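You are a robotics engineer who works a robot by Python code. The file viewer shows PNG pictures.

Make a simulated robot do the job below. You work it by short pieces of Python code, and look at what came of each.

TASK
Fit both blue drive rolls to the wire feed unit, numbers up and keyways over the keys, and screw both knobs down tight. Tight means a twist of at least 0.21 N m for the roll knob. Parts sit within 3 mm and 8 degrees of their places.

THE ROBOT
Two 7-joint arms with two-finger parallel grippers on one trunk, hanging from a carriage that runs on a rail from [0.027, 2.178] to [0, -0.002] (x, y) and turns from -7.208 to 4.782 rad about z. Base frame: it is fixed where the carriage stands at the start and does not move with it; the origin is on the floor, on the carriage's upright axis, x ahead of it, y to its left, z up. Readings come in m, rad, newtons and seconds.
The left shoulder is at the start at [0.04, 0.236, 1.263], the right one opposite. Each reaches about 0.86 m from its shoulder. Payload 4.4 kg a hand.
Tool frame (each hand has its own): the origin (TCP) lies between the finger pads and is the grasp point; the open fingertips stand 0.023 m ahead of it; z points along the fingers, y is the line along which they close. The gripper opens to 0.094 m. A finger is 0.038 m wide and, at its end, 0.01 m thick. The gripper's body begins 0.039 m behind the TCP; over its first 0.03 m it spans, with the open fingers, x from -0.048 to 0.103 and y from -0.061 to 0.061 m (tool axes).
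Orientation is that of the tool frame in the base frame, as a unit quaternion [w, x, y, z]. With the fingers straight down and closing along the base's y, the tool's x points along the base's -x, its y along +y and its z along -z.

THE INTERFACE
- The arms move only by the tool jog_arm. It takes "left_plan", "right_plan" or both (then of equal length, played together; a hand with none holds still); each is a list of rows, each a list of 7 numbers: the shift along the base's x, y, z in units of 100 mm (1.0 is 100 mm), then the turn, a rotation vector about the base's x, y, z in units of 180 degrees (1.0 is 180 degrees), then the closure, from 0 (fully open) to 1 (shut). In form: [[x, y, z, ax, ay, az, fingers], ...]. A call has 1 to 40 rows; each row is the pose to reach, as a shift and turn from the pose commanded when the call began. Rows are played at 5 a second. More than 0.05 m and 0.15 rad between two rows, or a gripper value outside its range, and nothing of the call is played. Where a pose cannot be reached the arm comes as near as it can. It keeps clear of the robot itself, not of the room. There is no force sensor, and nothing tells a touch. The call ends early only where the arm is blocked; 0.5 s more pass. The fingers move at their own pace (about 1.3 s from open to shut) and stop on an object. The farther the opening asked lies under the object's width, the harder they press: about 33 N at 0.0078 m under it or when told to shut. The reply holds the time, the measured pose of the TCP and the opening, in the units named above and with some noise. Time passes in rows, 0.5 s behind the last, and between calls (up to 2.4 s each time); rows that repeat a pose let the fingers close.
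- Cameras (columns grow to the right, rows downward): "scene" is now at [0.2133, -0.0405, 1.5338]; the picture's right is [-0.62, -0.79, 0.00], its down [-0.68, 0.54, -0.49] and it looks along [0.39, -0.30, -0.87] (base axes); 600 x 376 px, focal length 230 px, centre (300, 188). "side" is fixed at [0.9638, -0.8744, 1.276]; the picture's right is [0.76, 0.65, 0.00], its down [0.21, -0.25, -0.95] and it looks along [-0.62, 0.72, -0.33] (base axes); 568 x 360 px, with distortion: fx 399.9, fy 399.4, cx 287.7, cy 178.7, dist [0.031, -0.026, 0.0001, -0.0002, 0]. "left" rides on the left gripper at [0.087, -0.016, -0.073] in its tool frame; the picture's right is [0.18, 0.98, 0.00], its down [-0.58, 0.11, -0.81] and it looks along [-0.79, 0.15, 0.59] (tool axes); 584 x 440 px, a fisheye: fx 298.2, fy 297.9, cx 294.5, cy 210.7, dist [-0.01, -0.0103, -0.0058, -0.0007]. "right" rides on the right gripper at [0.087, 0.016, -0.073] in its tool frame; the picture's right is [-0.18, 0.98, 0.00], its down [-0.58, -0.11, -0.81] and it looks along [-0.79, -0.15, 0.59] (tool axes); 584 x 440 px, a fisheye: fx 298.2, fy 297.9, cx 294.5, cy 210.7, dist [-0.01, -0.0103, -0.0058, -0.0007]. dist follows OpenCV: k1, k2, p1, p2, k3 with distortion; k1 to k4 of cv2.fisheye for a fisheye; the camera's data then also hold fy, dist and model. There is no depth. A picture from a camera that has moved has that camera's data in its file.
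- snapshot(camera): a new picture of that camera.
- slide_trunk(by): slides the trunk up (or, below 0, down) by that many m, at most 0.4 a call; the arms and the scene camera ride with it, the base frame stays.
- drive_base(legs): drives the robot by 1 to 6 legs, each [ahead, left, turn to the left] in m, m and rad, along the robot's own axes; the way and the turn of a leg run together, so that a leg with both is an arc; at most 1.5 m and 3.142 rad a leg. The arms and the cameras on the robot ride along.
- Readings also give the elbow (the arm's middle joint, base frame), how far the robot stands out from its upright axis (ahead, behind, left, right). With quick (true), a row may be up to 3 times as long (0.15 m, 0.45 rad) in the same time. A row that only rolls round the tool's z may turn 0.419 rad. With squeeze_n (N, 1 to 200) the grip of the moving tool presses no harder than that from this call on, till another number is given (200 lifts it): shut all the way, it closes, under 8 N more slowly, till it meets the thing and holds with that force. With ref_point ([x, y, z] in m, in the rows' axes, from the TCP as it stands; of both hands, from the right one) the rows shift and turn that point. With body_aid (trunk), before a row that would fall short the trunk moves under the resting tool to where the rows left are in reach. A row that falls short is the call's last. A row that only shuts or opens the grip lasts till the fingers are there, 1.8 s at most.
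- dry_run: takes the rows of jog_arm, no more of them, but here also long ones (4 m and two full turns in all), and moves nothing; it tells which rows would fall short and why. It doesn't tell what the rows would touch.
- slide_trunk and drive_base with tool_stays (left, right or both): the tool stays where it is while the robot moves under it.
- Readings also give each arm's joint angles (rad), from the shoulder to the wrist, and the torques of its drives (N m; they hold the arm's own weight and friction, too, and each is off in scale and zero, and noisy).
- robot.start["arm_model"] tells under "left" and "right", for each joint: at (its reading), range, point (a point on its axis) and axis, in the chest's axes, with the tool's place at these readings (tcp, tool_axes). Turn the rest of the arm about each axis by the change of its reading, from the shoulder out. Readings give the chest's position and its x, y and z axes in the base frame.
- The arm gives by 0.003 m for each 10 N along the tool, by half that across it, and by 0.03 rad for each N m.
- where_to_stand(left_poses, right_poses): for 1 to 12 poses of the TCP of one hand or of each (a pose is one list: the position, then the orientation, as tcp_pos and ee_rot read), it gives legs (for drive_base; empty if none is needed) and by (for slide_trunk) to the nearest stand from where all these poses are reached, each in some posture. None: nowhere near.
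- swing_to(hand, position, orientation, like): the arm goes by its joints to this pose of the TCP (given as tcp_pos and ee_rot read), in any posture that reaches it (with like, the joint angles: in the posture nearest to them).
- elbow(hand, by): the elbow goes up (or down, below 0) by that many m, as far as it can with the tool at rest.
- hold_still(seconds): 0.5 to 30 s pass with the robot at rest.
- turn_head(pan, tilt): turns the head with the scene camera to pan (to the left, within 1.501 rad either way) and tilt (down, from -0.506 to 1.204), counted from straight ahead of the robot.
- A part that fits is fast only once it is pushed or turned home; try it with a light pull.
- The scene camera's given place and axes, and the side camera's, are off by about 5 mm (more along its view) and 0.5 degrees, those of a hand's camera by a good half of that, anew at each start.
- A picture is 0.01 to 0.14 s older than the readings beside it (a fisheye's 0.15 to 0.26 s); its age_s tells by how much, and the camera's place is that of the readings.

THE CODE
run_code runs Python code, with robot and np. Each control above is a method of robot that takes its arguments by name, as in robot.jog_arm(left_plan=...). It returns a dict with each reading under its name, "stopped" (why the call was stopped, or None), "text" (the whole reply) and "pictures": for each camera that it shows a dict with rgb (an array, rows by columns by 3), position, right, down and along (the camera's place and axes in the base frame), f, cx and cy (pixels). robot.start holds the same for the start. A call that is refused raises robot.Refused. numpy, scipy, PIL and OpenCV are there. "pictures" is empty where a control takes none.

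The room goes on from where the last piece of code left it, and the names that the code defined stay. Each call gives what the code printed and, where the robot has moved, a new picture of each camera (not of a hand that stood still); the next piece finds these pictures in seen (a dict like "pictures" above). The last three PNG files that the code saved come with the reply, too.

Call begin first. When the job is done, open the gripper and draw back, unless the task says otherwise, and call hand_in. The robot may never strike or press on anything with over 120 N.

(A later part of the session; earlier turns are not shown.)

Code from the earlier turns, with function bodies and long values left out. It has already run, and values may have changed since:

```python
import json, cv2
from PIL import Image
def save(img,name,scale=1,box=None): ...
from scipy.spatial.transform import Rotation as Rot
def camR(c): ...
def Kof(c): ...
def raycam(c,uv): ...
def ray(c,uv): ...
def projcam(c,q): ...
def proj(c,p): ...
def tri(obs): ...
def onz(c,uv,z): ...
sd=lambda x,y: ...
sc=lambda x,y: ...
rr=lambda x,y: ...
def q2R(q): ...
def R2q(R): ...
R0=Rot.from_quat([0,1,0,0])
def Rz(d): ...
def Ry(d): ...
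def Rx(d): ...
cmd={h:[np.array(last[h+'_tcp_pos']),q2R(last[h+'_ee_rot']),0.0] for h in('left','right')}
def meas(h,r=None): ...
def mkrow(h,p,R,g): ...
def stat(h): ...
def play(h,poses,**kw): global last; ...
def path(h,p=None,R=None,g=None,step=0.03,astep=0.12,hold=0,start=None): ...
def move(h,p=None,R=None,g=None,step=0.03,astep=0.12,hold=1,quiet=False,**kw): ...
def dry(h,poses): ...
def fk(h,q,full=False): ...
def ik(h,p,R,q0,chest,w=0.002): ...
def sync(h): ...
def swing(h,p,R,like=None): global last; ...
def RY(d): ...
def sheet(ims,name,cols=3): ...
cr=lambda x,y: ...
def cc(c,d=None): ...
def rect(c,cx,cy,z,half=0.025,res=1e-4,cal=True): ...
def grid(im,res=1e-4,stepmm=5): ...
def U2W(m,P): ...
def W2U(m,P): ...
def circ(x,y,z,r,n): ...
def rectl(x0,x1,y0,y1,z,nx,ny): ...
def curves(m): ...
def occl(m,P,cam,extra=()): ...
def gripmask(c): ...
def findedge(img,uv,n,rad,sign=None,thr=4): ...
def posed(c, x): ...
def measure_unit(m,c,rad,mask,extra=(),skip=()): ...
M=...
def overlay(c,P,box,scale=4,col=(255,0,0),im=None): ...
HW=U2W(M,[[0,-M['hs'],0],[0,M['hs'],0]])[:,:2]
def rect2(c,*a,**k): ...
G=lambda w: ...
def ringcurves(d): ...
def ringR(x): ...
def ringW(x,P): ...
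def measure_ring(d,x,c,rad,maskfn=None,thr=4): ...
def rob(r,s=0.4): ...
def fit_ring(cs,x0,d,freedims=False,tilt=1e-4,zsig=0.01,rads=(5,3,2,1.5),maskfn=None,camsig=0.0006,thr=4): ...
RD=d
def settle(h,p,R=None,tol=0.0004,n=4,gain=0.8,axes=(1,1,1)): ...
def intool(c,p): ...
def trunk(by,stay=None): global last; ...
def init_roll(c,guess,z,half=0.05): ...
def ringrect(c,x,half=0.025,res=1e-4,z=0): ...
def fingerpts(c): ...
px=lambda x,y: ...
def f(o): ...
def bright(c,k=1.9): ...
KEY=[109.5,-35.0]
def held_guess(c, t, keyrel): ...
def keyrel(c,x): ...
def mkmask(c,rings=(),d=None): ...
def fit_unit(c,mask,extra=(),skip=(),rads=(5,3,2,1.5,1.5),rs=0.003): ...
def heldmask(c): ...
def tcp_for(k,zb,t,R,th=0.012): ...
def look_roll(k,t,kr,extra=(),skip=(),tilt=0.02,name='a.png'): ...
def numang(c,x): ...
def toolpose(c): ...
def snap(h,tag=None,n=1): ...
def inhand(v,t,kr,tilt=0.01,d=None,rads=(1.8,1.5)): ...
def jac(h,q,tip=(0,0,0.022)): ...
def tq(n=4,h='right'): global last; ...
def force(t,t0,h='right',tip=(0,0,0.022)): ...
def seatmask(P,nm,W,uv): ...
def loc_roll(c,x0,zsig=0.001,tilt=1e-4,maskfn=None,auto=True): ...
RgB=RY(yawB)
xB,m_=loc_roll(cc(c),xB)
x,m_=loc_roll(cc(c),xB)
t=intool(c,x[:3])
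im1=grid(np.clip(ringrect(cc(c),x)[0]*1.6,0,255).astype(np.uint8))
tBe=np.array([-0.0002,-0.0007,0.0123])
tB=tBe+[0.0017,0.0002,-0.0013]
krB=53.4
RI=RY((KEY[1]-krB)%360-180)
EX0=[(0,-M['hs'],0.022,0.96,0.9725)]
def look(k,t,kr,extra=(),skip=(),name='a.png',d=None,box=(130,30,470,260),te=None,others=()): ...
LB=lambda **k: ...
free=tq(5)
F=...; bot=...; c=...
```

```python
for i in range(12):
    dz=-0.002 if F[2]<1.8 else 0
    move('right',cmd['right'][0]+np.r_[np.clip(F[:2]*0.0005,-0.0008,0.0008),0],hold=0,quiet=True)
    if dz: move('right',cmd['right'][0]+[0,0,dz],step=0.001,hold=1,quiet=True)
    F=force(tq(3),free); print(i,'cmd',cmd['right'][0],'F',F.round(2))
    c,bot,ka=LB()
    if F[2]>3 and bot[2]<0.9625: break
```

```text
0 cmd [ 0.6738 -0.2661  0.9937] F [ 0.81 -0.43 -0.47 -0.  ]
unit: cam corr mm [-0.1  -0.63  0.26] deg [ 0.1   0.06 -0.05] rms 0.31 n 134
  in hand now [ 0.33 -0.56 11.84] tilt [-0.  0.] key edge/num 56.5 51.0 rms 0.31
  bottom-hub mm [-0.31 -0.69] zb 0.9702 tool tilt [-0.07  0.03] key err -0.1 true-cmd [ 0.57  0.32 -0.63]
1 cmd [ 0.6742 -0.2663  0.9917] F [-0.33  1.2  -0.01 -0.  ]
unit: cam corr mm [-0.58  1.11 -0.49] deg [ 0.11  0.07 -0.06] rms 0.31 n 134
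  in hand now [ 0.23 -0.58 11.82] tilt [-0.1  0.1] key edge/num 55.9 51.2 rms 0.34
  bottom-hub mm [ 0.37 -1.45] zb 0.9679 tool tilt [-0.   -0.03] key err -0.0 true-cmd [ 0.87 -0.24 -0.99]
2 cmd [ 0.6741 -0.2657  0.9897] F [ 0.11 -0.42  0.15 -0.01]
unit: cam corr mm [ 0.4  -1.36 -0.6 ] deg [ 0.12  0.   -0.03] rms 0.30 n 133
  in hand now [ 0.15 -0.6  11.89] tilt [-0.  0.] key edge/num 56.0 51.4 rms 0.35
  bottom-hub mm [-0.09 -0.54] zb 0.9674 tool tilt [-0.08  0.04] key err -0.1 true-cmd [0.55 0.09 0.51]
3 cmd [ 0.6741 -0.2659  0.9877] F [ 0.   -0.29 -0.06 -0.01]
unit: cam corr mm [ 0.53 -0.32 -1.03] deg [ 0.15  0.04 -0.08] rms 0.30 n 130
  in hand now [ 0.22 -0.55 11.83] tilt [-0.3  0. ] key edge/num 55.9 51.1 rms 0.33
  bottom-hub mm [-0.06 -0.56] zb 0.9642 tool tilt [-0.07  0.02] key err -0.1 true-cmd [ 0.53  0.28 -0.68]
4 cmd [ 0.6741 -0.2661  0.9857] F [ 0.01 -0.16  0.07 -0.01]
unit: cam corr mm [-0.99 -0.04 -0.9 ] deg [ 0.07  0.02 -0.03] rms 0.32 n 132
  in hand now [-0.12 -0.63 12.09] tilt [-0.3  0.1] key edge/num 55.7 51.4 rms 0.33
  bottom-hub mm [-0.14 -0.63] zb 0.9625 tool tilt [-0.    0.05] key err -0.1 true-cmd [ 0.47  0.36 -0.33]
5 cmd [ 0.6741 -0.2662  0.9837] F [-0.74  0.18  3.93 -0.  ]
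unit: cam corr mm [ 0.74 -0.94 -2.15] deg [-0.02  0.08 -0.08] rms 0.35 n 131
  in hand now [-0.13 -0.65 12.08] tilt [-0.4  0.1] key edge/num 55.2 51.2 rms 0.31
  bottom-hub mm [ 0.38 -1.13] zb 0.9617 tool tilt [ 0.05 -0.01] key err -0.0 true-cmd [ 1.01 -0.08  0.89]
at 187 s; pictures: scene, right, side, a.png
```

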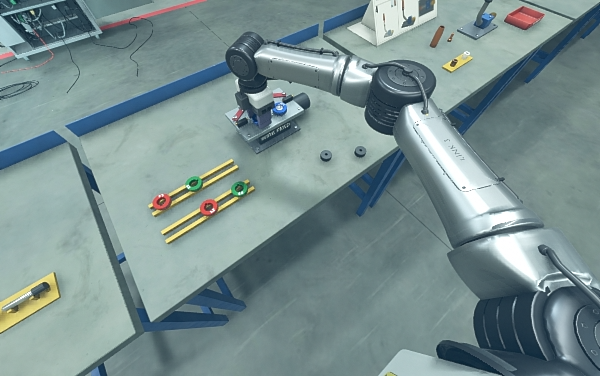

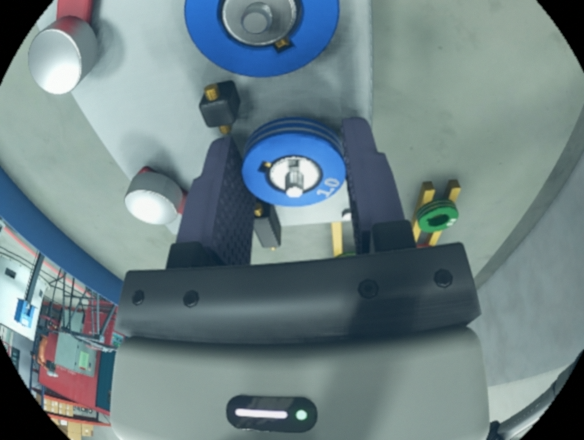

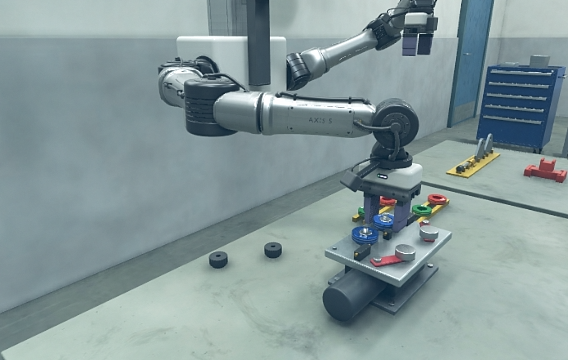

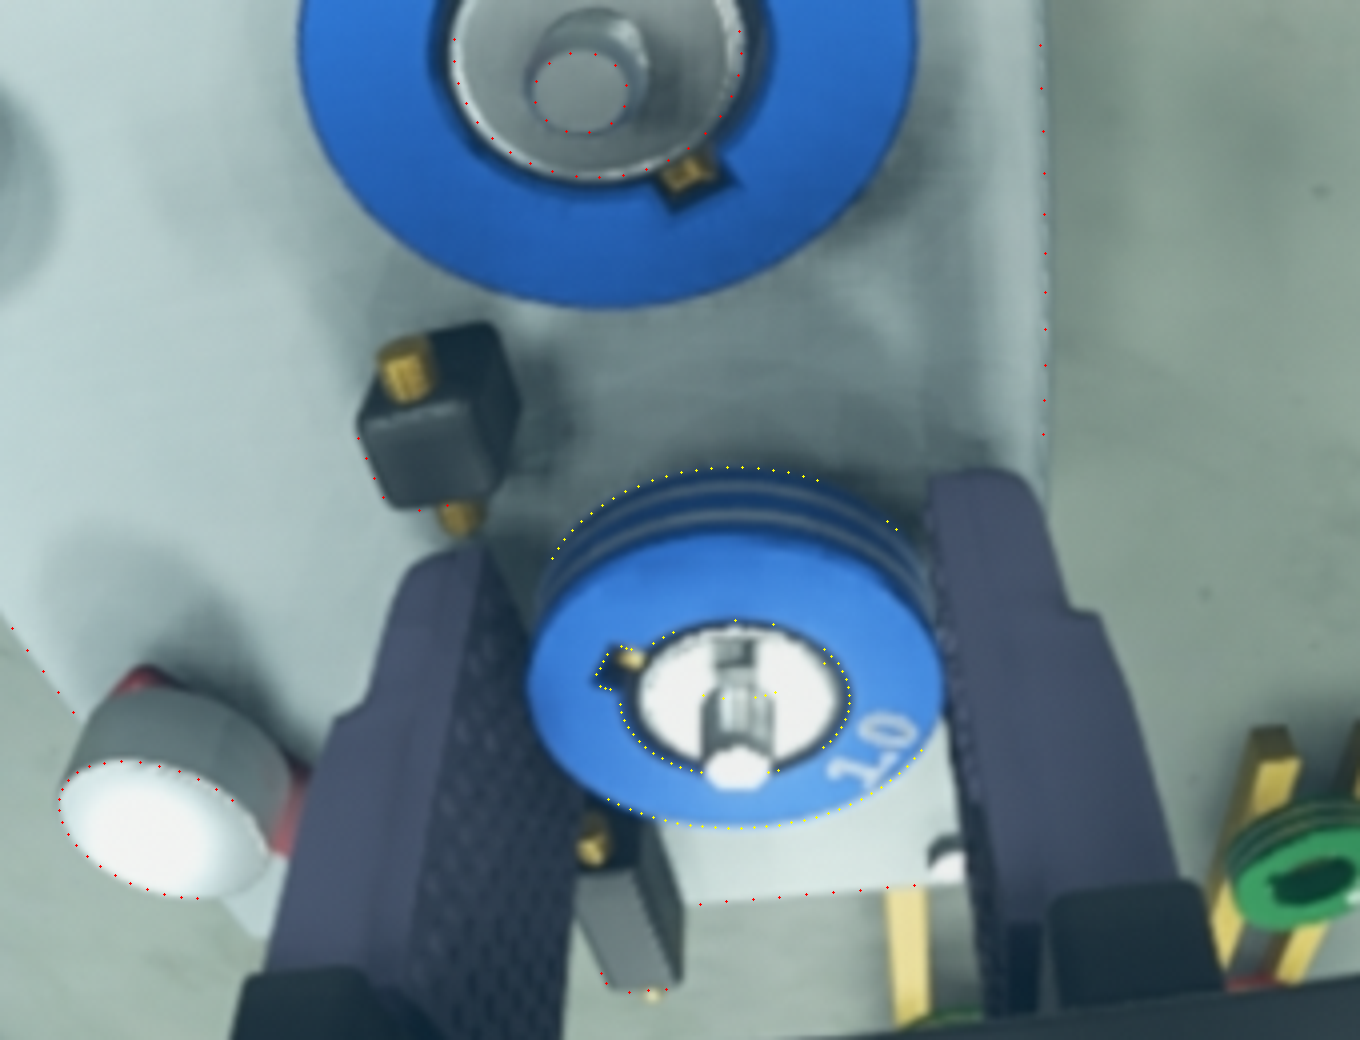

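```python
seatB=cmd['right'][0].copy()
move('right',seatB+[0,0,-0.0018],step=0.001,hold=1,quiet=True); print(force(tq(2),free))
move('right',seatB+[0,0,0.001],hold=1,quiet=True)
move('right',g=G(0.054),hold=3,quiet=True)
move('right',cmd['right'][0]+[0,0,0.04],step=0.007,hold=1,quiet=True)
move('right',g=0.0,hold=1,quiet=True)
rs1=[]
for yaw in (90,45,0):
    R=RY(yaw); move('right',np.r_[HW[1],1.022]-R.apply([0.012,0,0]),R,astep=0.14,step=0.02,hold=2,quiet=True)
    rs1.append(snap('right','seat1',3))
EX=[(0,s*M['hs'],0.022,0.96,0.9725) for s in(-1,1)]
xsA=np.array([0.6742,-0.3351,0.9726,0,0,np.radians(109.7)]); xs=np.array([*HW[1],0.9725,0,0,np.radians(-35)])
cus=[fit_unit(v,mkmask(v,[]),EX,('fl0','fl1'))[0] for v in rs1]
x,d,D,ms,e=fit_ring(cus,xs,RD,False,rads=(2,1.5,1.2),maskfn=seatmask,camsig=0.0002); xsB=x
print(x,(x[:2]-HW[1])*1e3,np.degrees(x[5]),e)
sheet([grid(rect2(cu,*HW[1],x[2],0.025)) for cu in cus],'a.png',3)
move('right',[0.62,-0.30,1.06],R0,g=G(0.06),step=0.02,hold=0,quiet=True)
move('right',[0.505,-0.375,1.03],R0,step=0.025,hold=0,quiet=True)
move('right',[0.505,-0.375,0.955],R0,step=0.015,hold=3)
k2=[snap('right','knob2',3)]
save(bright(k2[0],1.5)['rgb'],'b.png',6,(220,40,380,180))
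```

```text
[-1.5517  0.1858  5.9668 -0.0043]
unit: cam corr mm [-0.54 -2.    1.04] deg [ 0.02  0.06 -0.02] rms 0.33 n 155
unit: cam corr mm [ 0.42 -0.22 -0.59] deg [ 0.04 -0.11  0.21] rms 0.30 n 239
unit: cam corr mm [-0.3  -0.14 -0.27] deg [ 0.03 -0.1  -0.08] rms 0.26 n 242
[ 0.6758 -0.2667  0.9727 -0.      0.     -0.5743] [ 0.5381 -0.0605] -32.9026317162618 0.2469966902368813
right t 205.2 p [ 0.5042 -0.3737  0.9563] err mm [-0.8  1.3  1.3] rot err deg [-0.11  0.23 -0.11] w 0.0601 q [1.433, 1.1, -1.569, 1.778, 1.485, -1.466, 0.684] tq [17.19, 1.94, 9.87, 0.73, -0.07, -0.16, -0.08] stop None
at 205 s; pictures: scene, right, side, a.png, b.png
```

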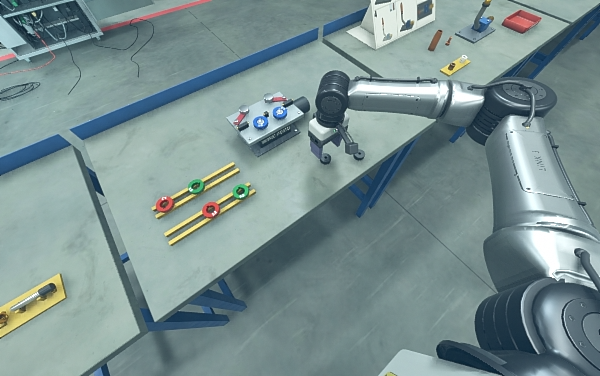

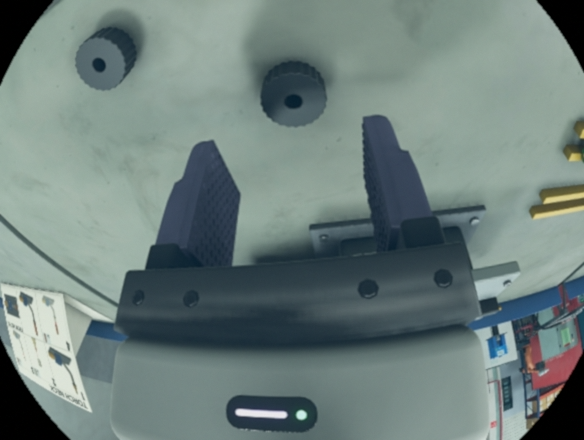

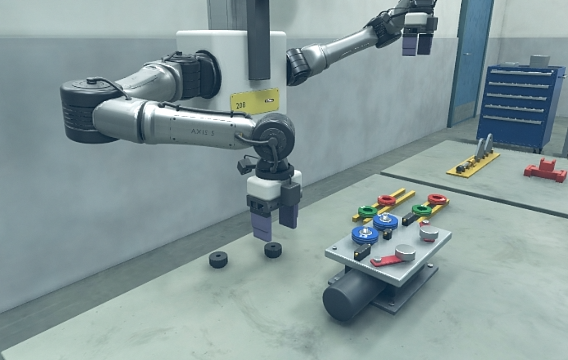

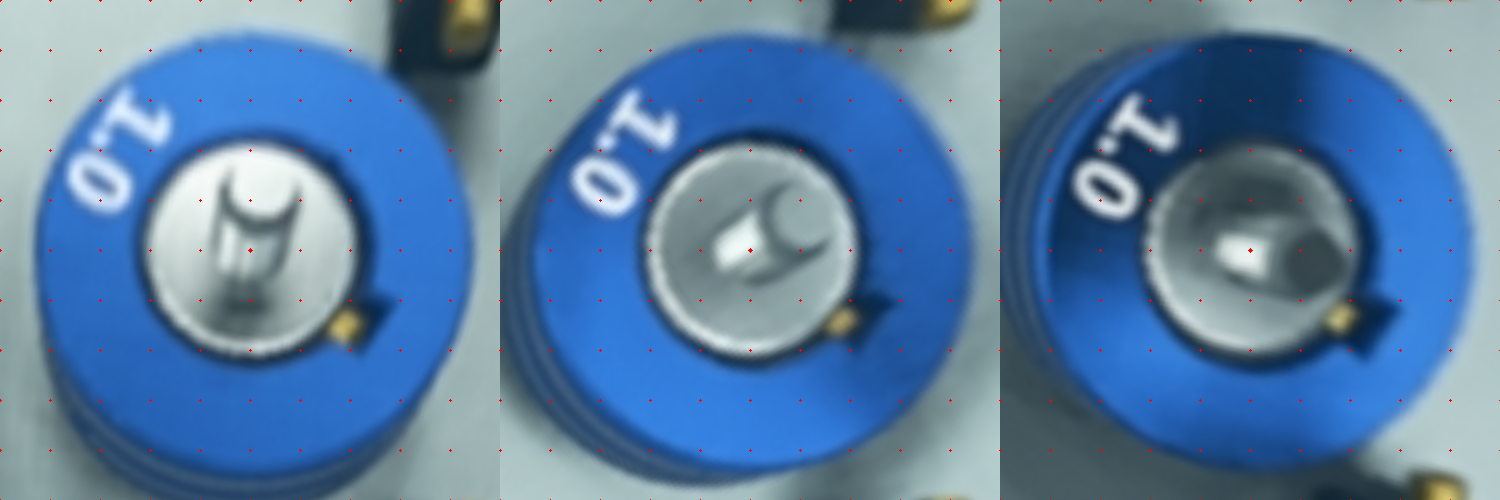

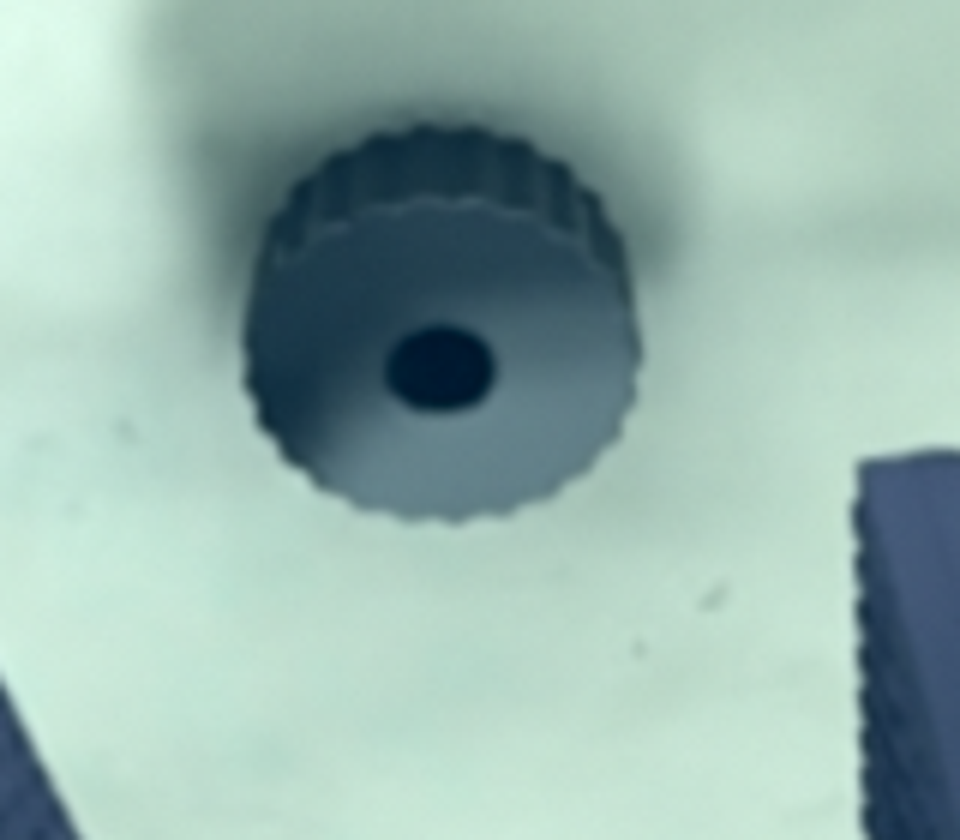

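```python
g=onz(cc(k2[0]),(220+441/6-.4,40+370/6-.4),0.897)[0]; print(g)
for yaw in (60,120,-60):
    move('right',[g[0],g[1],0.95],RY(yaw),astep=0.14,hold=3,quiet=True)
    k2.append(snap('right','knob2',3))
def holepx(c,guess):
    u,v=proj(c,guess)[0]; u,v=int(u),int(v); s=c['img'][v-22:v+23,u-22:u+23].mean(-1)
    s=cv2.GaussianBlur(s.astype(np.float32),(0,0),4); j,i=np.unravel_index(s[8:-8,8:-8].argmin(),(29,29)); return (u-14+i,v-14+j)
ck2=[cc(v) for v in k2]
p,res=tri([(v,holepx(v,g)) for v in ck2]); print(p,res)
KD=dict(Ro=0.017,Ri=0.0047,t=0.018,kw=0,kr=0)
x,d,D,ms,e=fit_ring(ck2,[*p,0,0,0],KD,True,rads=(4,3,2,1.5))
print(x,{k:round(v*1e3,2) for k,v in d.items()},D[:,:3]*1e3,e)
sheet([overlay(posed(bright(c,1.4),D[i]),ringW(x,ringcurves(d)[0])[ms[i][0]],(245,45,355,155),5) for i,c in enumerate(ck2)],'a.png',2)
xK=x.copy(); KD=d
```

```text
[ 0.4996 -0.3726  0.897 ]
[ 0.499  -0.3724  0.898 ] [array([1.1, 1.3]), array([ 2.2, -0.8]), array([ 0.9, -1.4]), array([1.1, 1. ])]
[ 0.4989 -0.3722  0.8985 -0.      0.     -0.0706] {'Ro': np.float64(16.6), 'Ri': np.float64(4.42), 't': np.float64(14.64), 'kw': 0.0, 'kr': 0.0} [[ 0.2652  0.1115  0.0034]
 [-0.8519  0.4933 -0.1427]
 [-0.1913 -0.4985  0.1023]
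 [ 0.7784 -0.1067  0.0353]] 0.22567256968765462
at 215 s; pictures: scene, right, side, a.png
```

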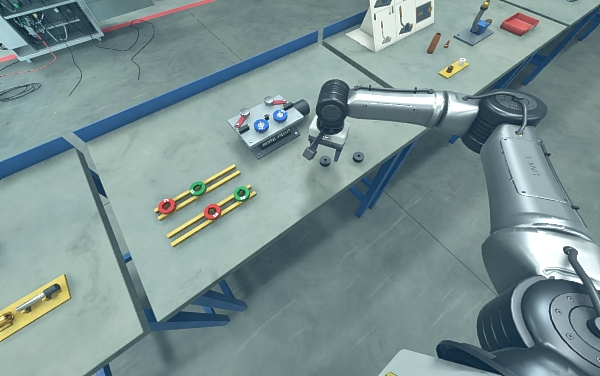

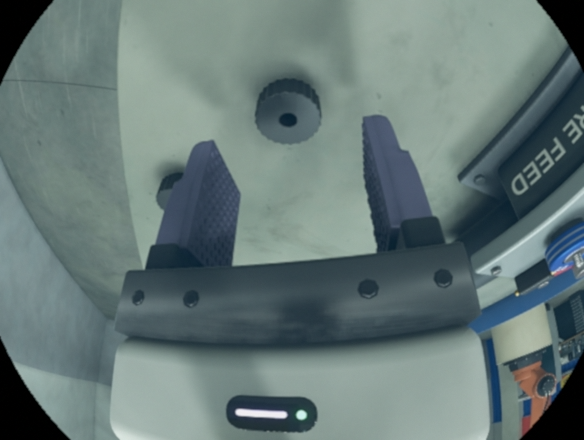

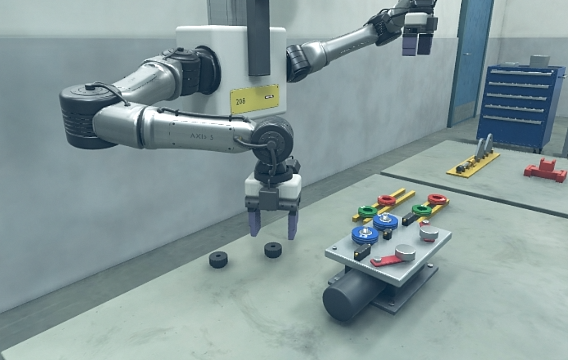

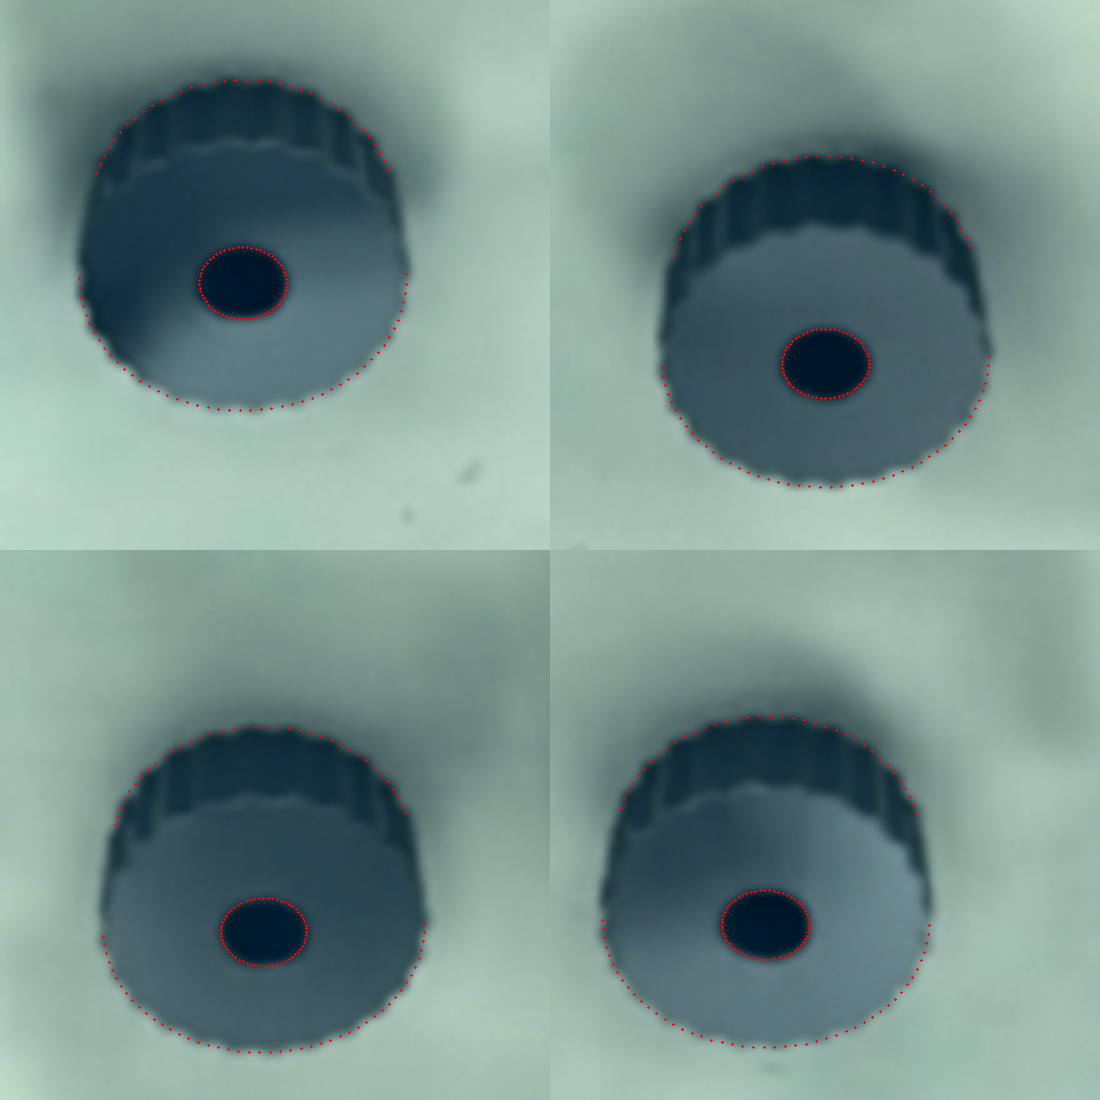

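```python
def loc_knob(c,x0,zsig=0.0007,maskfn=None,tilt=1e-4):
    x=np.array(x0); x[:3]=onz(c,holepx(c,x[:3]),x[2])[0]
    x,_,_,ms,e=fit_ring([c],x,KD,zsig=zsig,tilt=tilt,rads=(3,2,1.5),maskfn=maskfn)
    print('knob',x[:3],'rms %.2f n %d'%(e,len(ms[0][0]))); return x,ms[0]
Rk=RY(90)
move('right',[xK[0],xK[1],0.95],Rk,g=G(0.052),astep=0.14,hold=1,quiet=True)
move('right',[xK[0],xK[1],0.932],step=0.008,hold=2,quiet=True)
c=snap('right','knob2',3); x,m_=loc_knob(cc(c),xK); t=intool(c,x[:3]); print(t*1e3)
if np.hypot(*t[:2])<0.004:
    move('right',cmd['right'][0]+Rk.apply([t[0],t[1]+0.0006,0])*0.8+[0,0,-(t[2]-0.0085)],step=0.005,hold=2)
    c=snap('right','knob2',3); x,m_=loc_knob(cc(c),xK); t=intool(c,x[:3]); print(t*1e3)
    x,m_=loc_knob(cc(c),xK,zsig=0.005); print(intool(c,x[:3])*1e3)
    Image.fromarray(overlay(bright(cc(c),1.5),ringW(x,ringcurves(KD)[0])[m_[0]],(190,100,410,250),5)).save('a.png')
```

```text
knob [ 0.4992 -0.3713  0.8992] rms 0.19 n 144
[-0.375   0.9757 33.0812]
right t 221.8 p [ 0.499  -0.3702  0.9081] err mm [1.31 1.74 0.68] rot err deg [ 0.16 -0.16  0.  ] w 0.0518 q [1.295, 1.089, -1.555, 1.766, 1.4, -1.37, -0.878] tq [16.14, 3.6, 9.73, 1.05, -0.15, -0.14, -0.09] stop None
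knob [ 0.4978 -0.3718  0.8995] rms 0.23 n 123
[ 1.0432 -0.2938  7.6686]
knob [ 0.4977 -0.3724  0.9001] rms 0.18 n 120
[ 1.6383 -0.1793  7.0787]
at 222 s; pictures: scene, right, side, a.png
```

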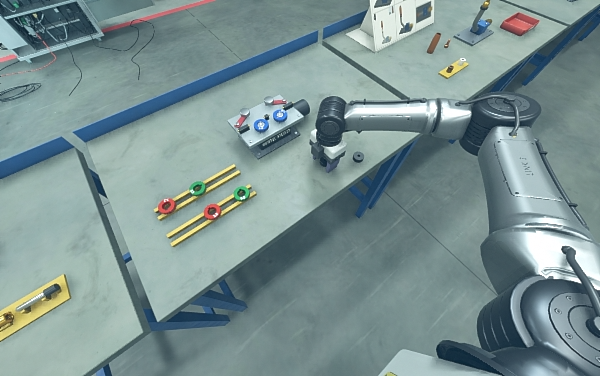

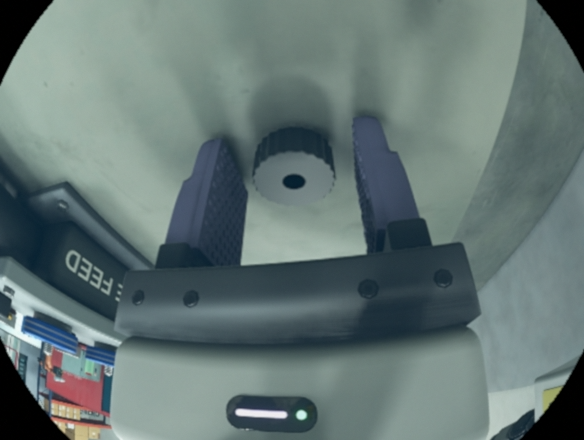

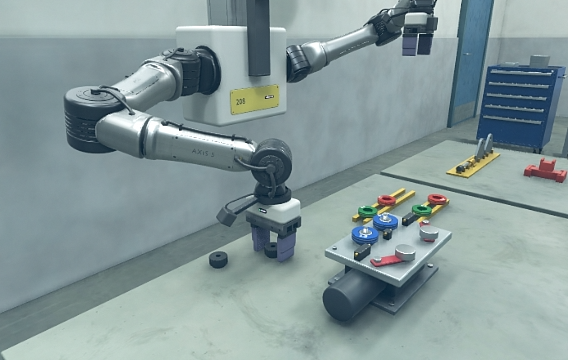

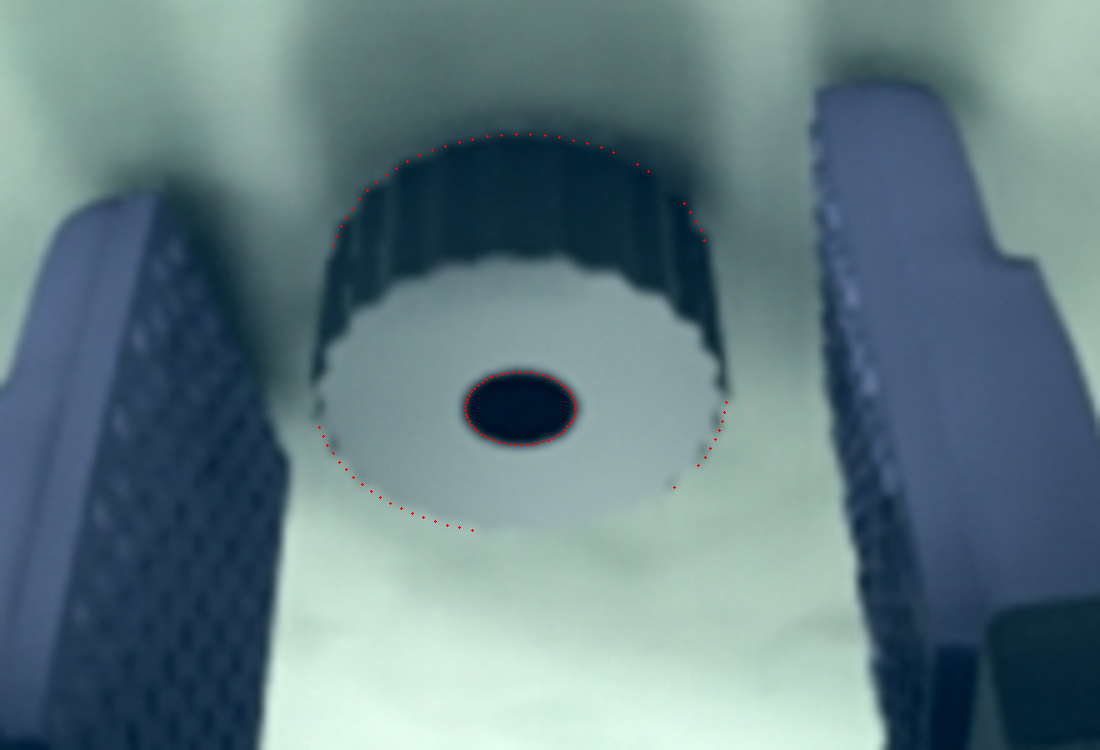

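```python
move('right',cmd['right'][0]+Rk.apply([0.0005,0,0]),g=G(0.039),hold=2,quiet=True)
move('right',g=1.0,hold=5,squeeze_n=25)
hk=[snap('right','heldK',3)]
move('right',cmd['right'][0]+[0,0,0.02],step=0.005,hold=0,quiet=True)
move('right',cmd['right'][0]+[0,0,0.11],step=0.025,hold=2)
hk.append(snap('right','heldK',3))
ims=[]
for v in hk:
    x_,ti,n,ke,kn,m_,e=inhand(v,[0.0005,-0.0006,0.008],0,d=KD,rads=(4,3,2,1.5),tilt=0.003); print(ti*1e3,np.degrees(n[:2]),e)
    ims.append(overlay(bright(cc(v),1.3),ringW(x_,ringcurves(KD)[0])[m_[0]],(220,100,380,230),4))
sheet(ims,'a.png',2)
```

```text
right t 224.8 p [ 0.4982 -0.373   0.9076] err mm [ 0.51 -0.56  0.18] rot err deg [ 0.16 -0.16  0.  ] w 0.0327 q [1.295, 1.093, -1.555, 1.765, 1.4, -1.37, -0.883] tq [16.43, 3.44, 9.6, 1.03, -0.11, -0.13, -0.08] stop None
right t 227.8 p [ 0.5002 -0.3721  1.0374] err mm [ 2.51  0.34 -0.02] rot err deg [ 0.16 -0.16  0.  ] w 0.0327 q [1.471, 1.121, -1.424, 1.819, 1.543, -1.635, -0.876] tq [16.06, 0.75, 9.67, 0.0, -0.18, -0.03, -0.06] stop None
[-0.57   -0.4952  7.3728] [-0.0932 -0.1072] 0.16310637493232696
[-1.0915 -0.6035  7.9125] [-0.0925 -0.1141] 0.2545718117678759
at 228 s; pictures: scene, right, side, a.png
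```

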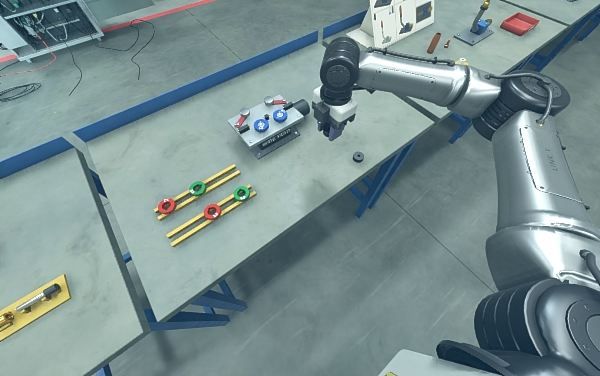

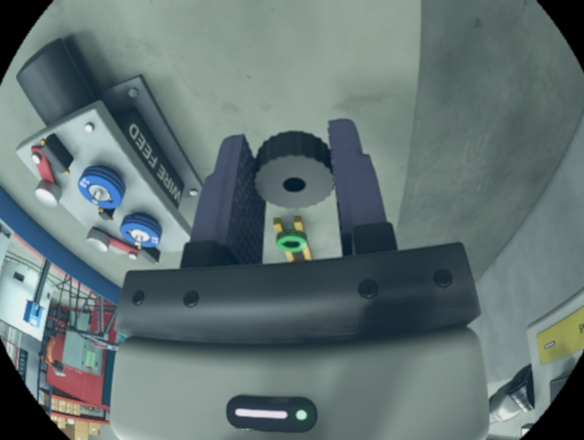

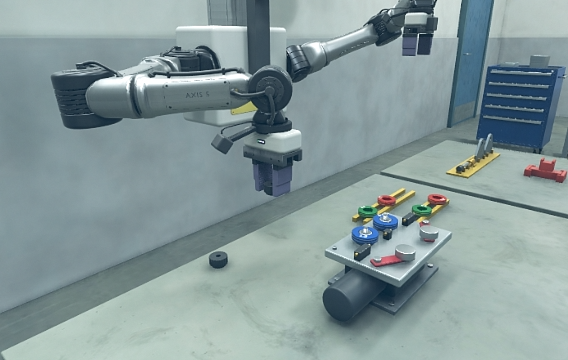

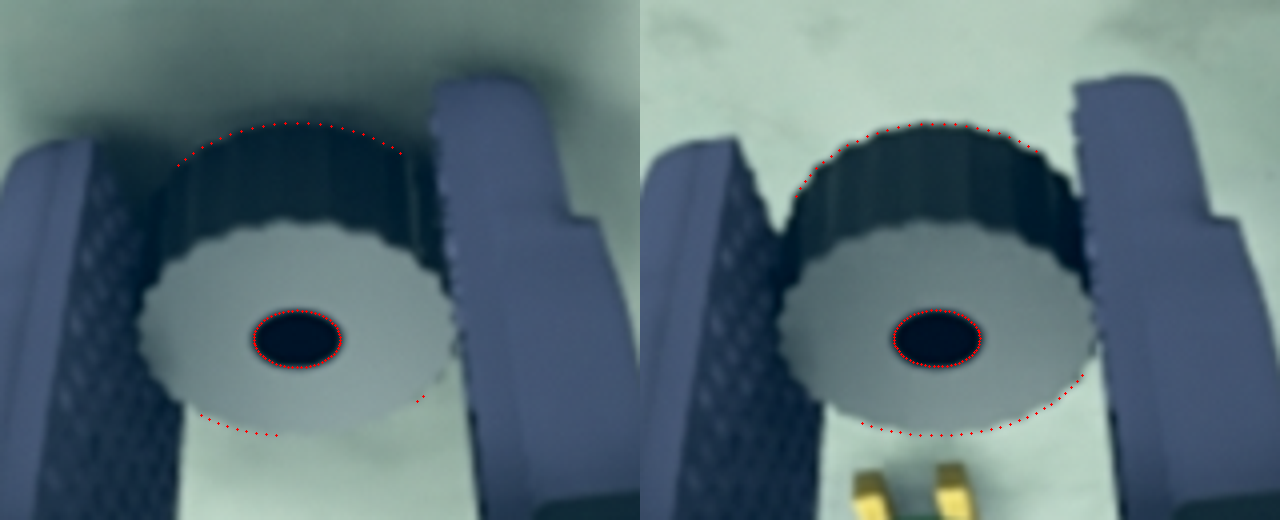

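```python
tK=np.array([-0.0009,-0.00055,0.0077]); KH=0.020
_curves=curves
RU=[W2U(M,x_[:3])[0] for x_ in (xsA,xsB)]
def curves(m):
    P,T,nm=_curves(m); o=[circ(*u,0.02195,60) for u in RU]
    return np.vstack([P]+[a for a,b in o]),np.vstack([T]+[b for a,b in o]),np.r_[nm,['gr0']*60,['gr1']*60]
KNOBS=[]
def lookK(k,t,name='a.png',box=(120,0,480,260),held=True):
    c=snap('right','knob',3); xg=held_guess(c,t,0)
    ex=EX+[(0,(2*j-1)*M['hs'],0.017,0.9725,0.993) for j in KNOBS]
    cu,W=fit_unit(c,mkmask(c,[xg],{**KD,'Ro':0.0172,'t':0.017}),ex,('fl0','fl1')+tuple('hub%d'%j for j in KNOBS)+tuple('stud%d'%j for j in KNOBS))
    x,ti,n,ke,kn,m_,e=inhand(c,t,0,d=KD,tilt=0.005,rads=(3,2,1.5))
    Rd=camR(cu)@camR(cc(c)).T; Rt=Rot.from_matrix(Rd)*c['tR']; tp=cu['position']+Rd@(c['tp']-cc(c)['position'])
    bot=tp+Rt.apply(np.array(t)+[0,0,KH])
    print('  in hand now',(ti*1e3).round(2),'tilt',np.degrees(n[:2]).round(1),'| bottom-hub mm',((bot[:2]-HW[k])*1e3).round(2),'zb %.4f'%bot[2],'true-cmd',((tp-cmd['right'][0])*1e3).round(2))
    im=overlay(cu,W,box,4)
    Image.fromarray(overlay(cc(c),ringW(x,ringcurves(KD)[0])[m_[0]],box,4,(255,255,0),im)).save(name)
    c['cu']=cu
    return c,bot
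RI=RY(180)
move('right',[0.60,-0.30,1.07],RY(150),step=0.025,astep=0.14,hold=0,quiet=True)
move('right',tcp_for(1,1.03,tK,RI,KH)-[0.001,0.0003,0],RI,step=0.02,hold=0,quiet=True)
move('right',tcp_for(1,1.005,tK,RI,KH)-[0.001,0.0003,0],RI,step=0.008,hold=2)
c,bot=lookK(1,tK)
move('right',cmd['right'][0]+np.r_[(HW[1]-bot[:2])*0.6,0.987-bot[2]],step=0.005,hold=2)
c,bot=lookK(1,tK,'b.png')
```

```text
right t 232.6 p [ 0.6752 -0.2669  1.0329] err mm [0.03 0.55 0.2 ] rot err deg [-0.11  0.34 -0.23] w 0.0327 q [1.501, 0.536, -1.412, 1.051, 1.457, -1.653, -2.63] tq [25.16, 0.92, 8.43, 1.0, -0.17, -0.05, -0.09] stop None
unit: cam corr mm [ 0.21  0.28 -0.54] deg [0.06 0.11 0.  ] rms 0.27 n 198
  in hand now [-0.89 -0.49  7.75] tilt [-0.3  0.1] | bottom-hub mm [ 0.01 -1.56] zb 1.0066 true-cmd [ 1.18 -1.23  1.55]
right t 233.9 p [ 0.6764 -0.2669  1.0123] err mm [ 1.24 -0.39 -0.85] rot err deg [-0.11  0.34 -0.23] w 0.0327 q [1.47, 0.531, -1.414, 1.045, 1.443, -1.623, -2.63] tq [25.97, -0.01, 8.4, 1.22, -0.13, -0.1, -0.04] stop None
unit: cam corr mm [ 0.58  0.79 -0.33] deg [0.07 0.08 0.  ] rms 0.26 n 163
  in hand now [-0.74 -0.47  7.63] tilt [-0.3  0.1] | bottom-hub mm [ 0.34 -0.21] zb 0.9848 true-cmd [ 1.51 -0.85 -0.63]
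at 234 s; pictures: scene, right, side, a.png, b.png
```

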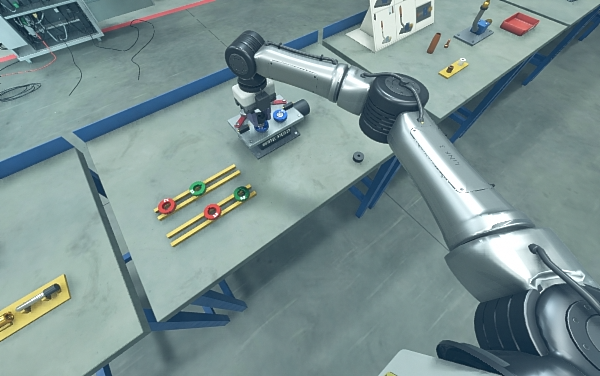

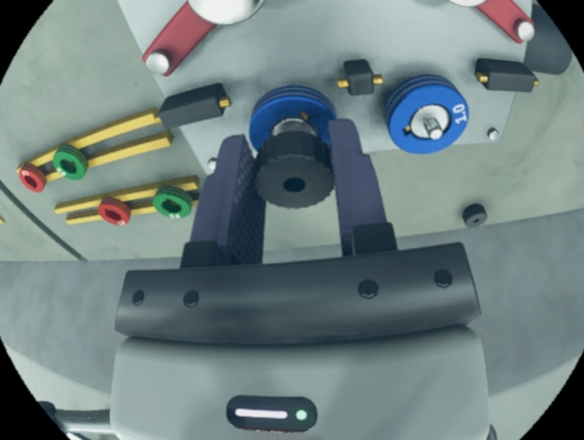

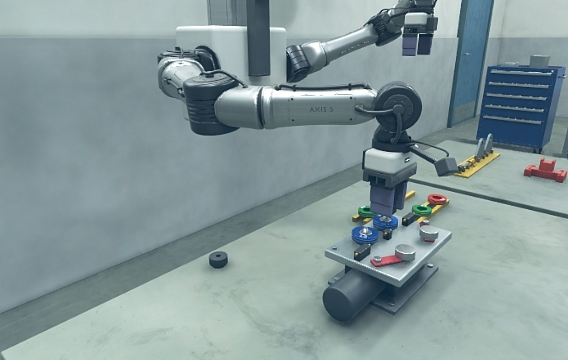

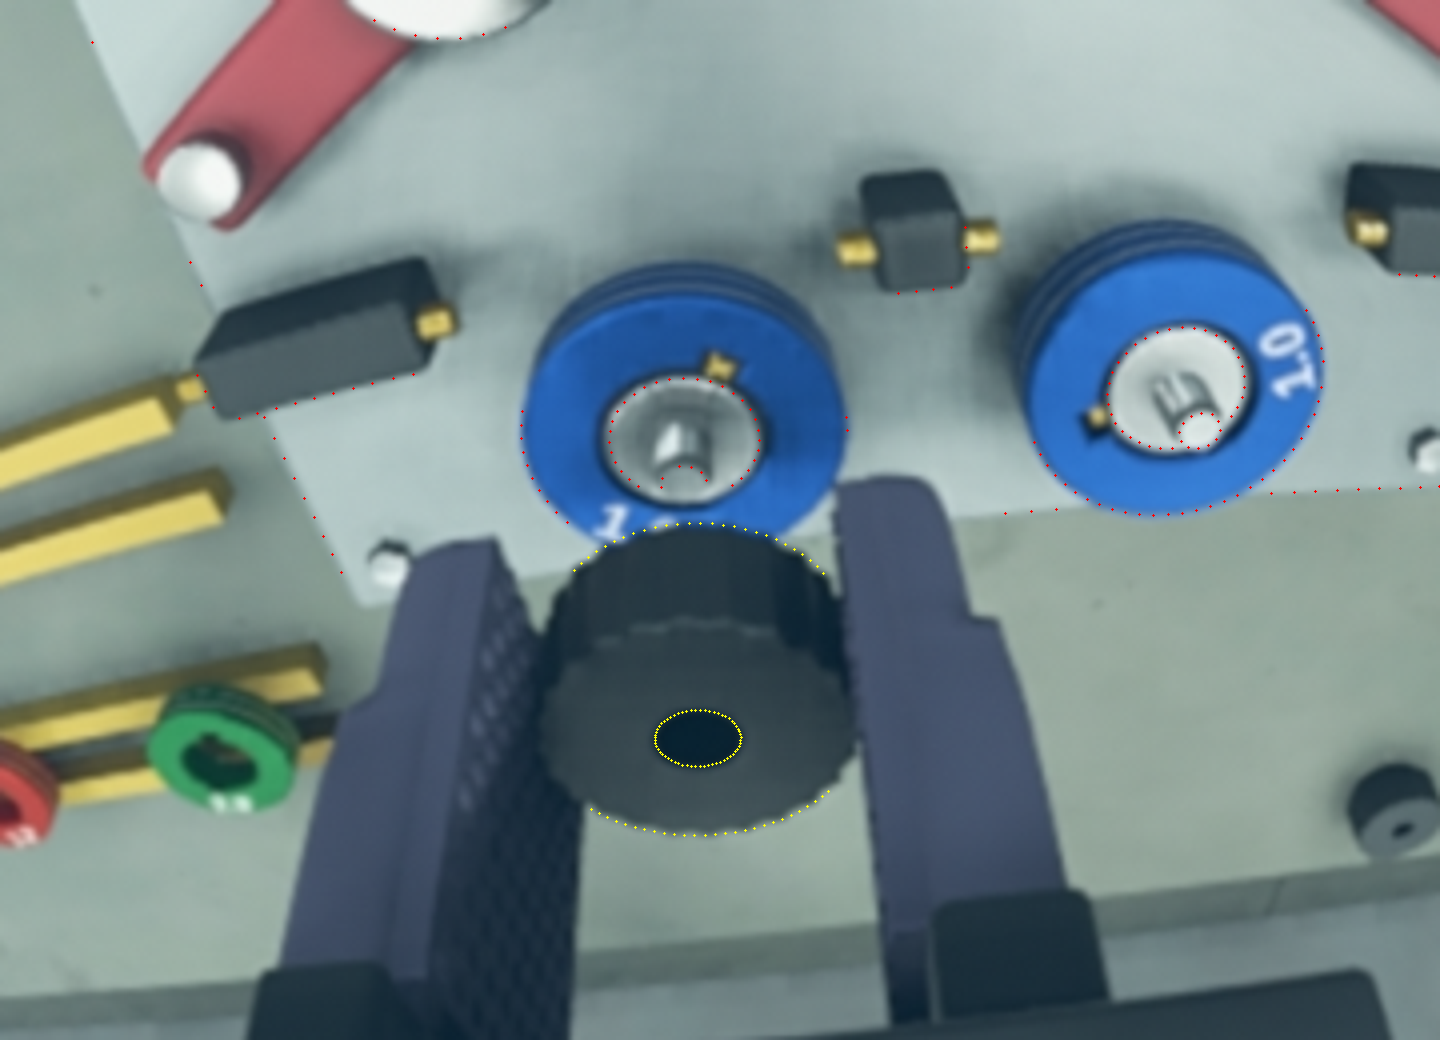

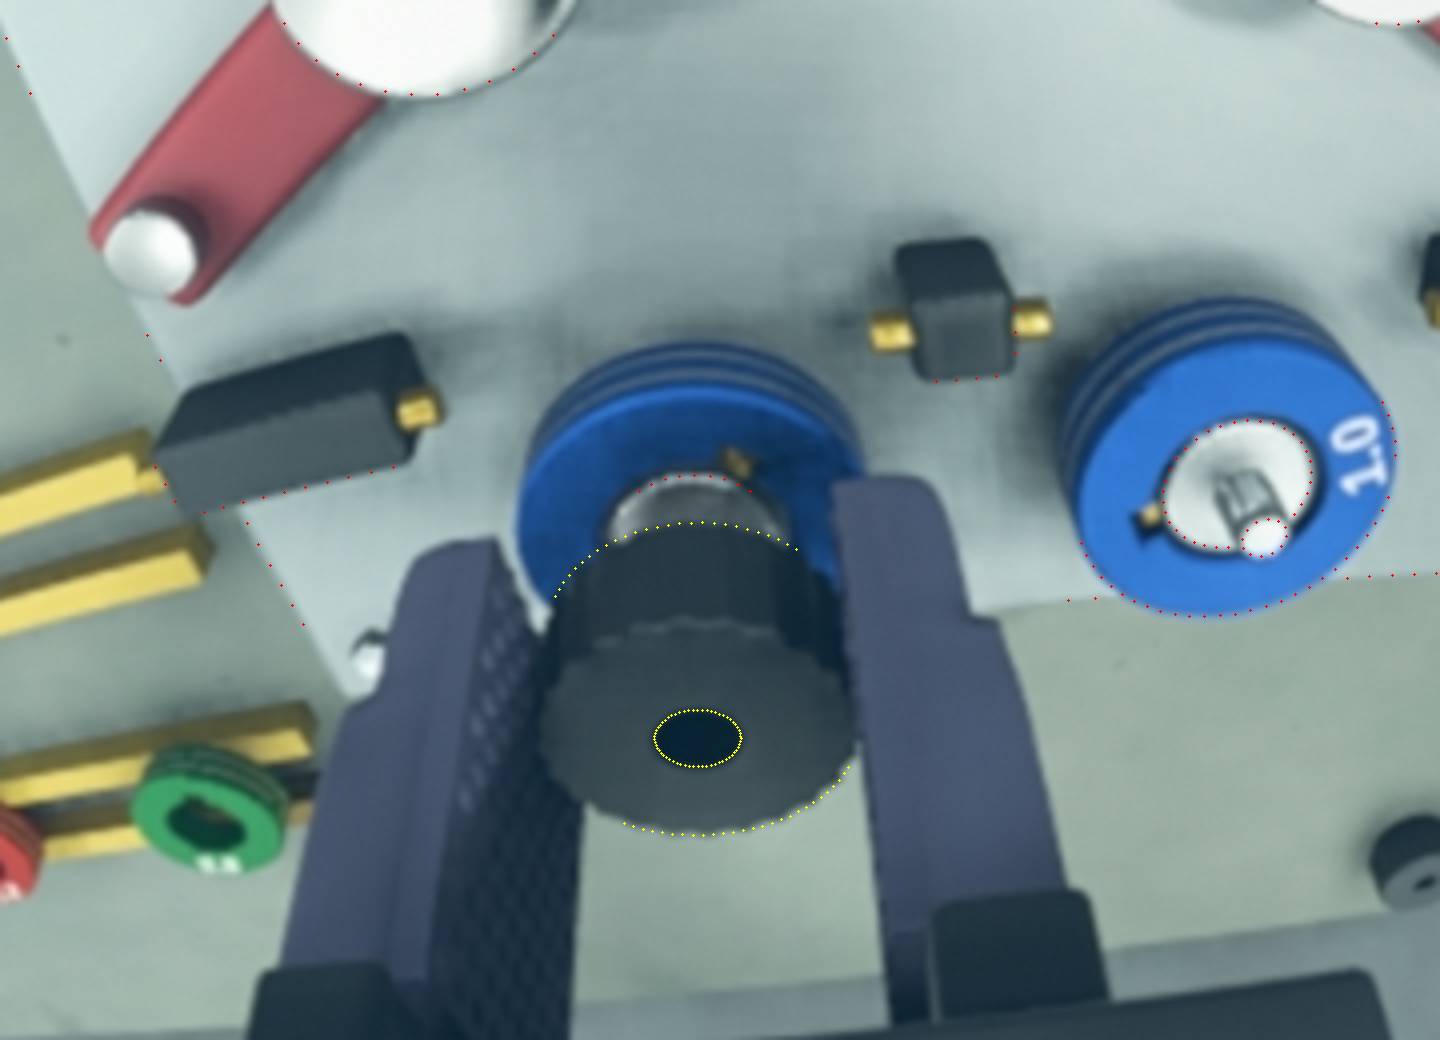

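```python
free=tq(5); print(free)
for i in range(10):
    move('right',cmd['right'][0]+[0,0,-0.0012],step=0.0012,hold=1,quiet=True)
    F=force(tq(3),free,tip=(0,0,0.027)); print(i,'cmd',cmd['right'][0],'F',F.round(2))
    c,bot=lookK(1,tK)
    if F[2]>3: break
    move('right',cmd['right'][0]+np.r_[np.clip(F[:2]*0.0003,-0.0007,0.0007),0],hold=0,quiet=True)
```

```text
[25.578  0.426  8.368  0.948 -0.122 -0.08  -0.08 ]
0 cmd [ 0.6752 -0.2665  1.0119] F [-0.   -0.    0.01  0.  ]
unit: cam corr mm [ 0.63  0.89 -0.05] deg [ 0.06  0.07 -0.  ] rms 0.27 n 164
  in hand now [-0.71 -0.45  7.61] tilt [-0.3  0.1] | bottom-hub mm [0.42 0.16] zb 0.9853 true-cmd [ 1.58 -0.47  1.04]
1 cmd [ 0.6752 -0.2665  1.0107] F [-0.    0.02  0.04  0.  ]
unit: cam corr mm [-0.29  0.29 -1.16] deg [0.1  0.07 0.04] rms 0.25 n 162
  in hand now [-0.73 -0.48  7.63] tilt [-0.3  0.1] | bottom-hub mm [0.41 0.17] zb 0.9842 true-cmd [ 1.56 -0.46  1.11]
2 cmd [ 0.6752 -0.2665  1.0095] F [ 0.02 -0.   -0.07  0.  ]
unit: cam corr mm [ 0.2   0.36 -0.86] deg [0.05 0.05 0.03] rms 0.25 n 158
  in hand now [-0.76 -0.49  7.66] tilt [-0.3  0.1] | bottom-hub mm [0.3  0.35] zb 0.9819 true-cmd [ 1.45 -0.29  0.01]
3 cmd [ 0.6752 -0.2665  1.0083] F [ 0.02 -0.02 -0.04  0.  ]
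unit: cam corr mm [-0.79  0.45 -0.25] deg [0.14 0.06 0.03] rms 0.25 n 158
  in hand now [-0.66 -0.45  7.58] tilt [-0.3  0.2] | bottom-hub mm [0.27 0.33] zb 0.9807 true-cmd [ 1.43 -0.3   0.06]
4 cmd [ 0.6752 -0.2665  1.0071] F [-0.03  0.04 -0.    0.  ]
unit: cam corr mm [ 0.33 -1.04 -0.59] deg [0.01 0.03 0.  ] rms 0.25 n 158
  in hand now [-0.65 -0.47  7.57] tilt [-0.4  0.1] | bottom-hub mm [-0.4  -0.42] zb 0.9796 true-cmd [ 0.75 -1.04  0.1 ]
5 cmd [ 0.6752 -0.2665  1.0059] F [-0.63  0.9   0.29 -0.  ]
unit: cam corr mm [ 0.51  0.34 -0.98] deg [ 0.09  0.04 -0.05] rms 0.26 n 158
  in hand now [-0.35 -0.36  7.48] tilt [-0.2  0.1] | bottom-hub mm [-0.22  0.09] zb 0.9773 true-cmd [ 0.85 -0.53 -0.99]
6 cmd [ 0.675  -0.2662  1.0047] F [-2.88  1.34  3.09 -0.01]
unit: cam corr mm [ 0.5   0.3  -0.97] deg [ 0.09  0.04 -0.06] rms 0.25 n 158
  in hand now [-0.37 -0.36  7.5 ] tilt [-0.2  0.1] | bottom-hub mm [-0.21  0.08] zb 0.9772 true-cmd [ 1.06 -0.82  0.2 ]
at 254 s; pictures: scene, right, side, a.png
```

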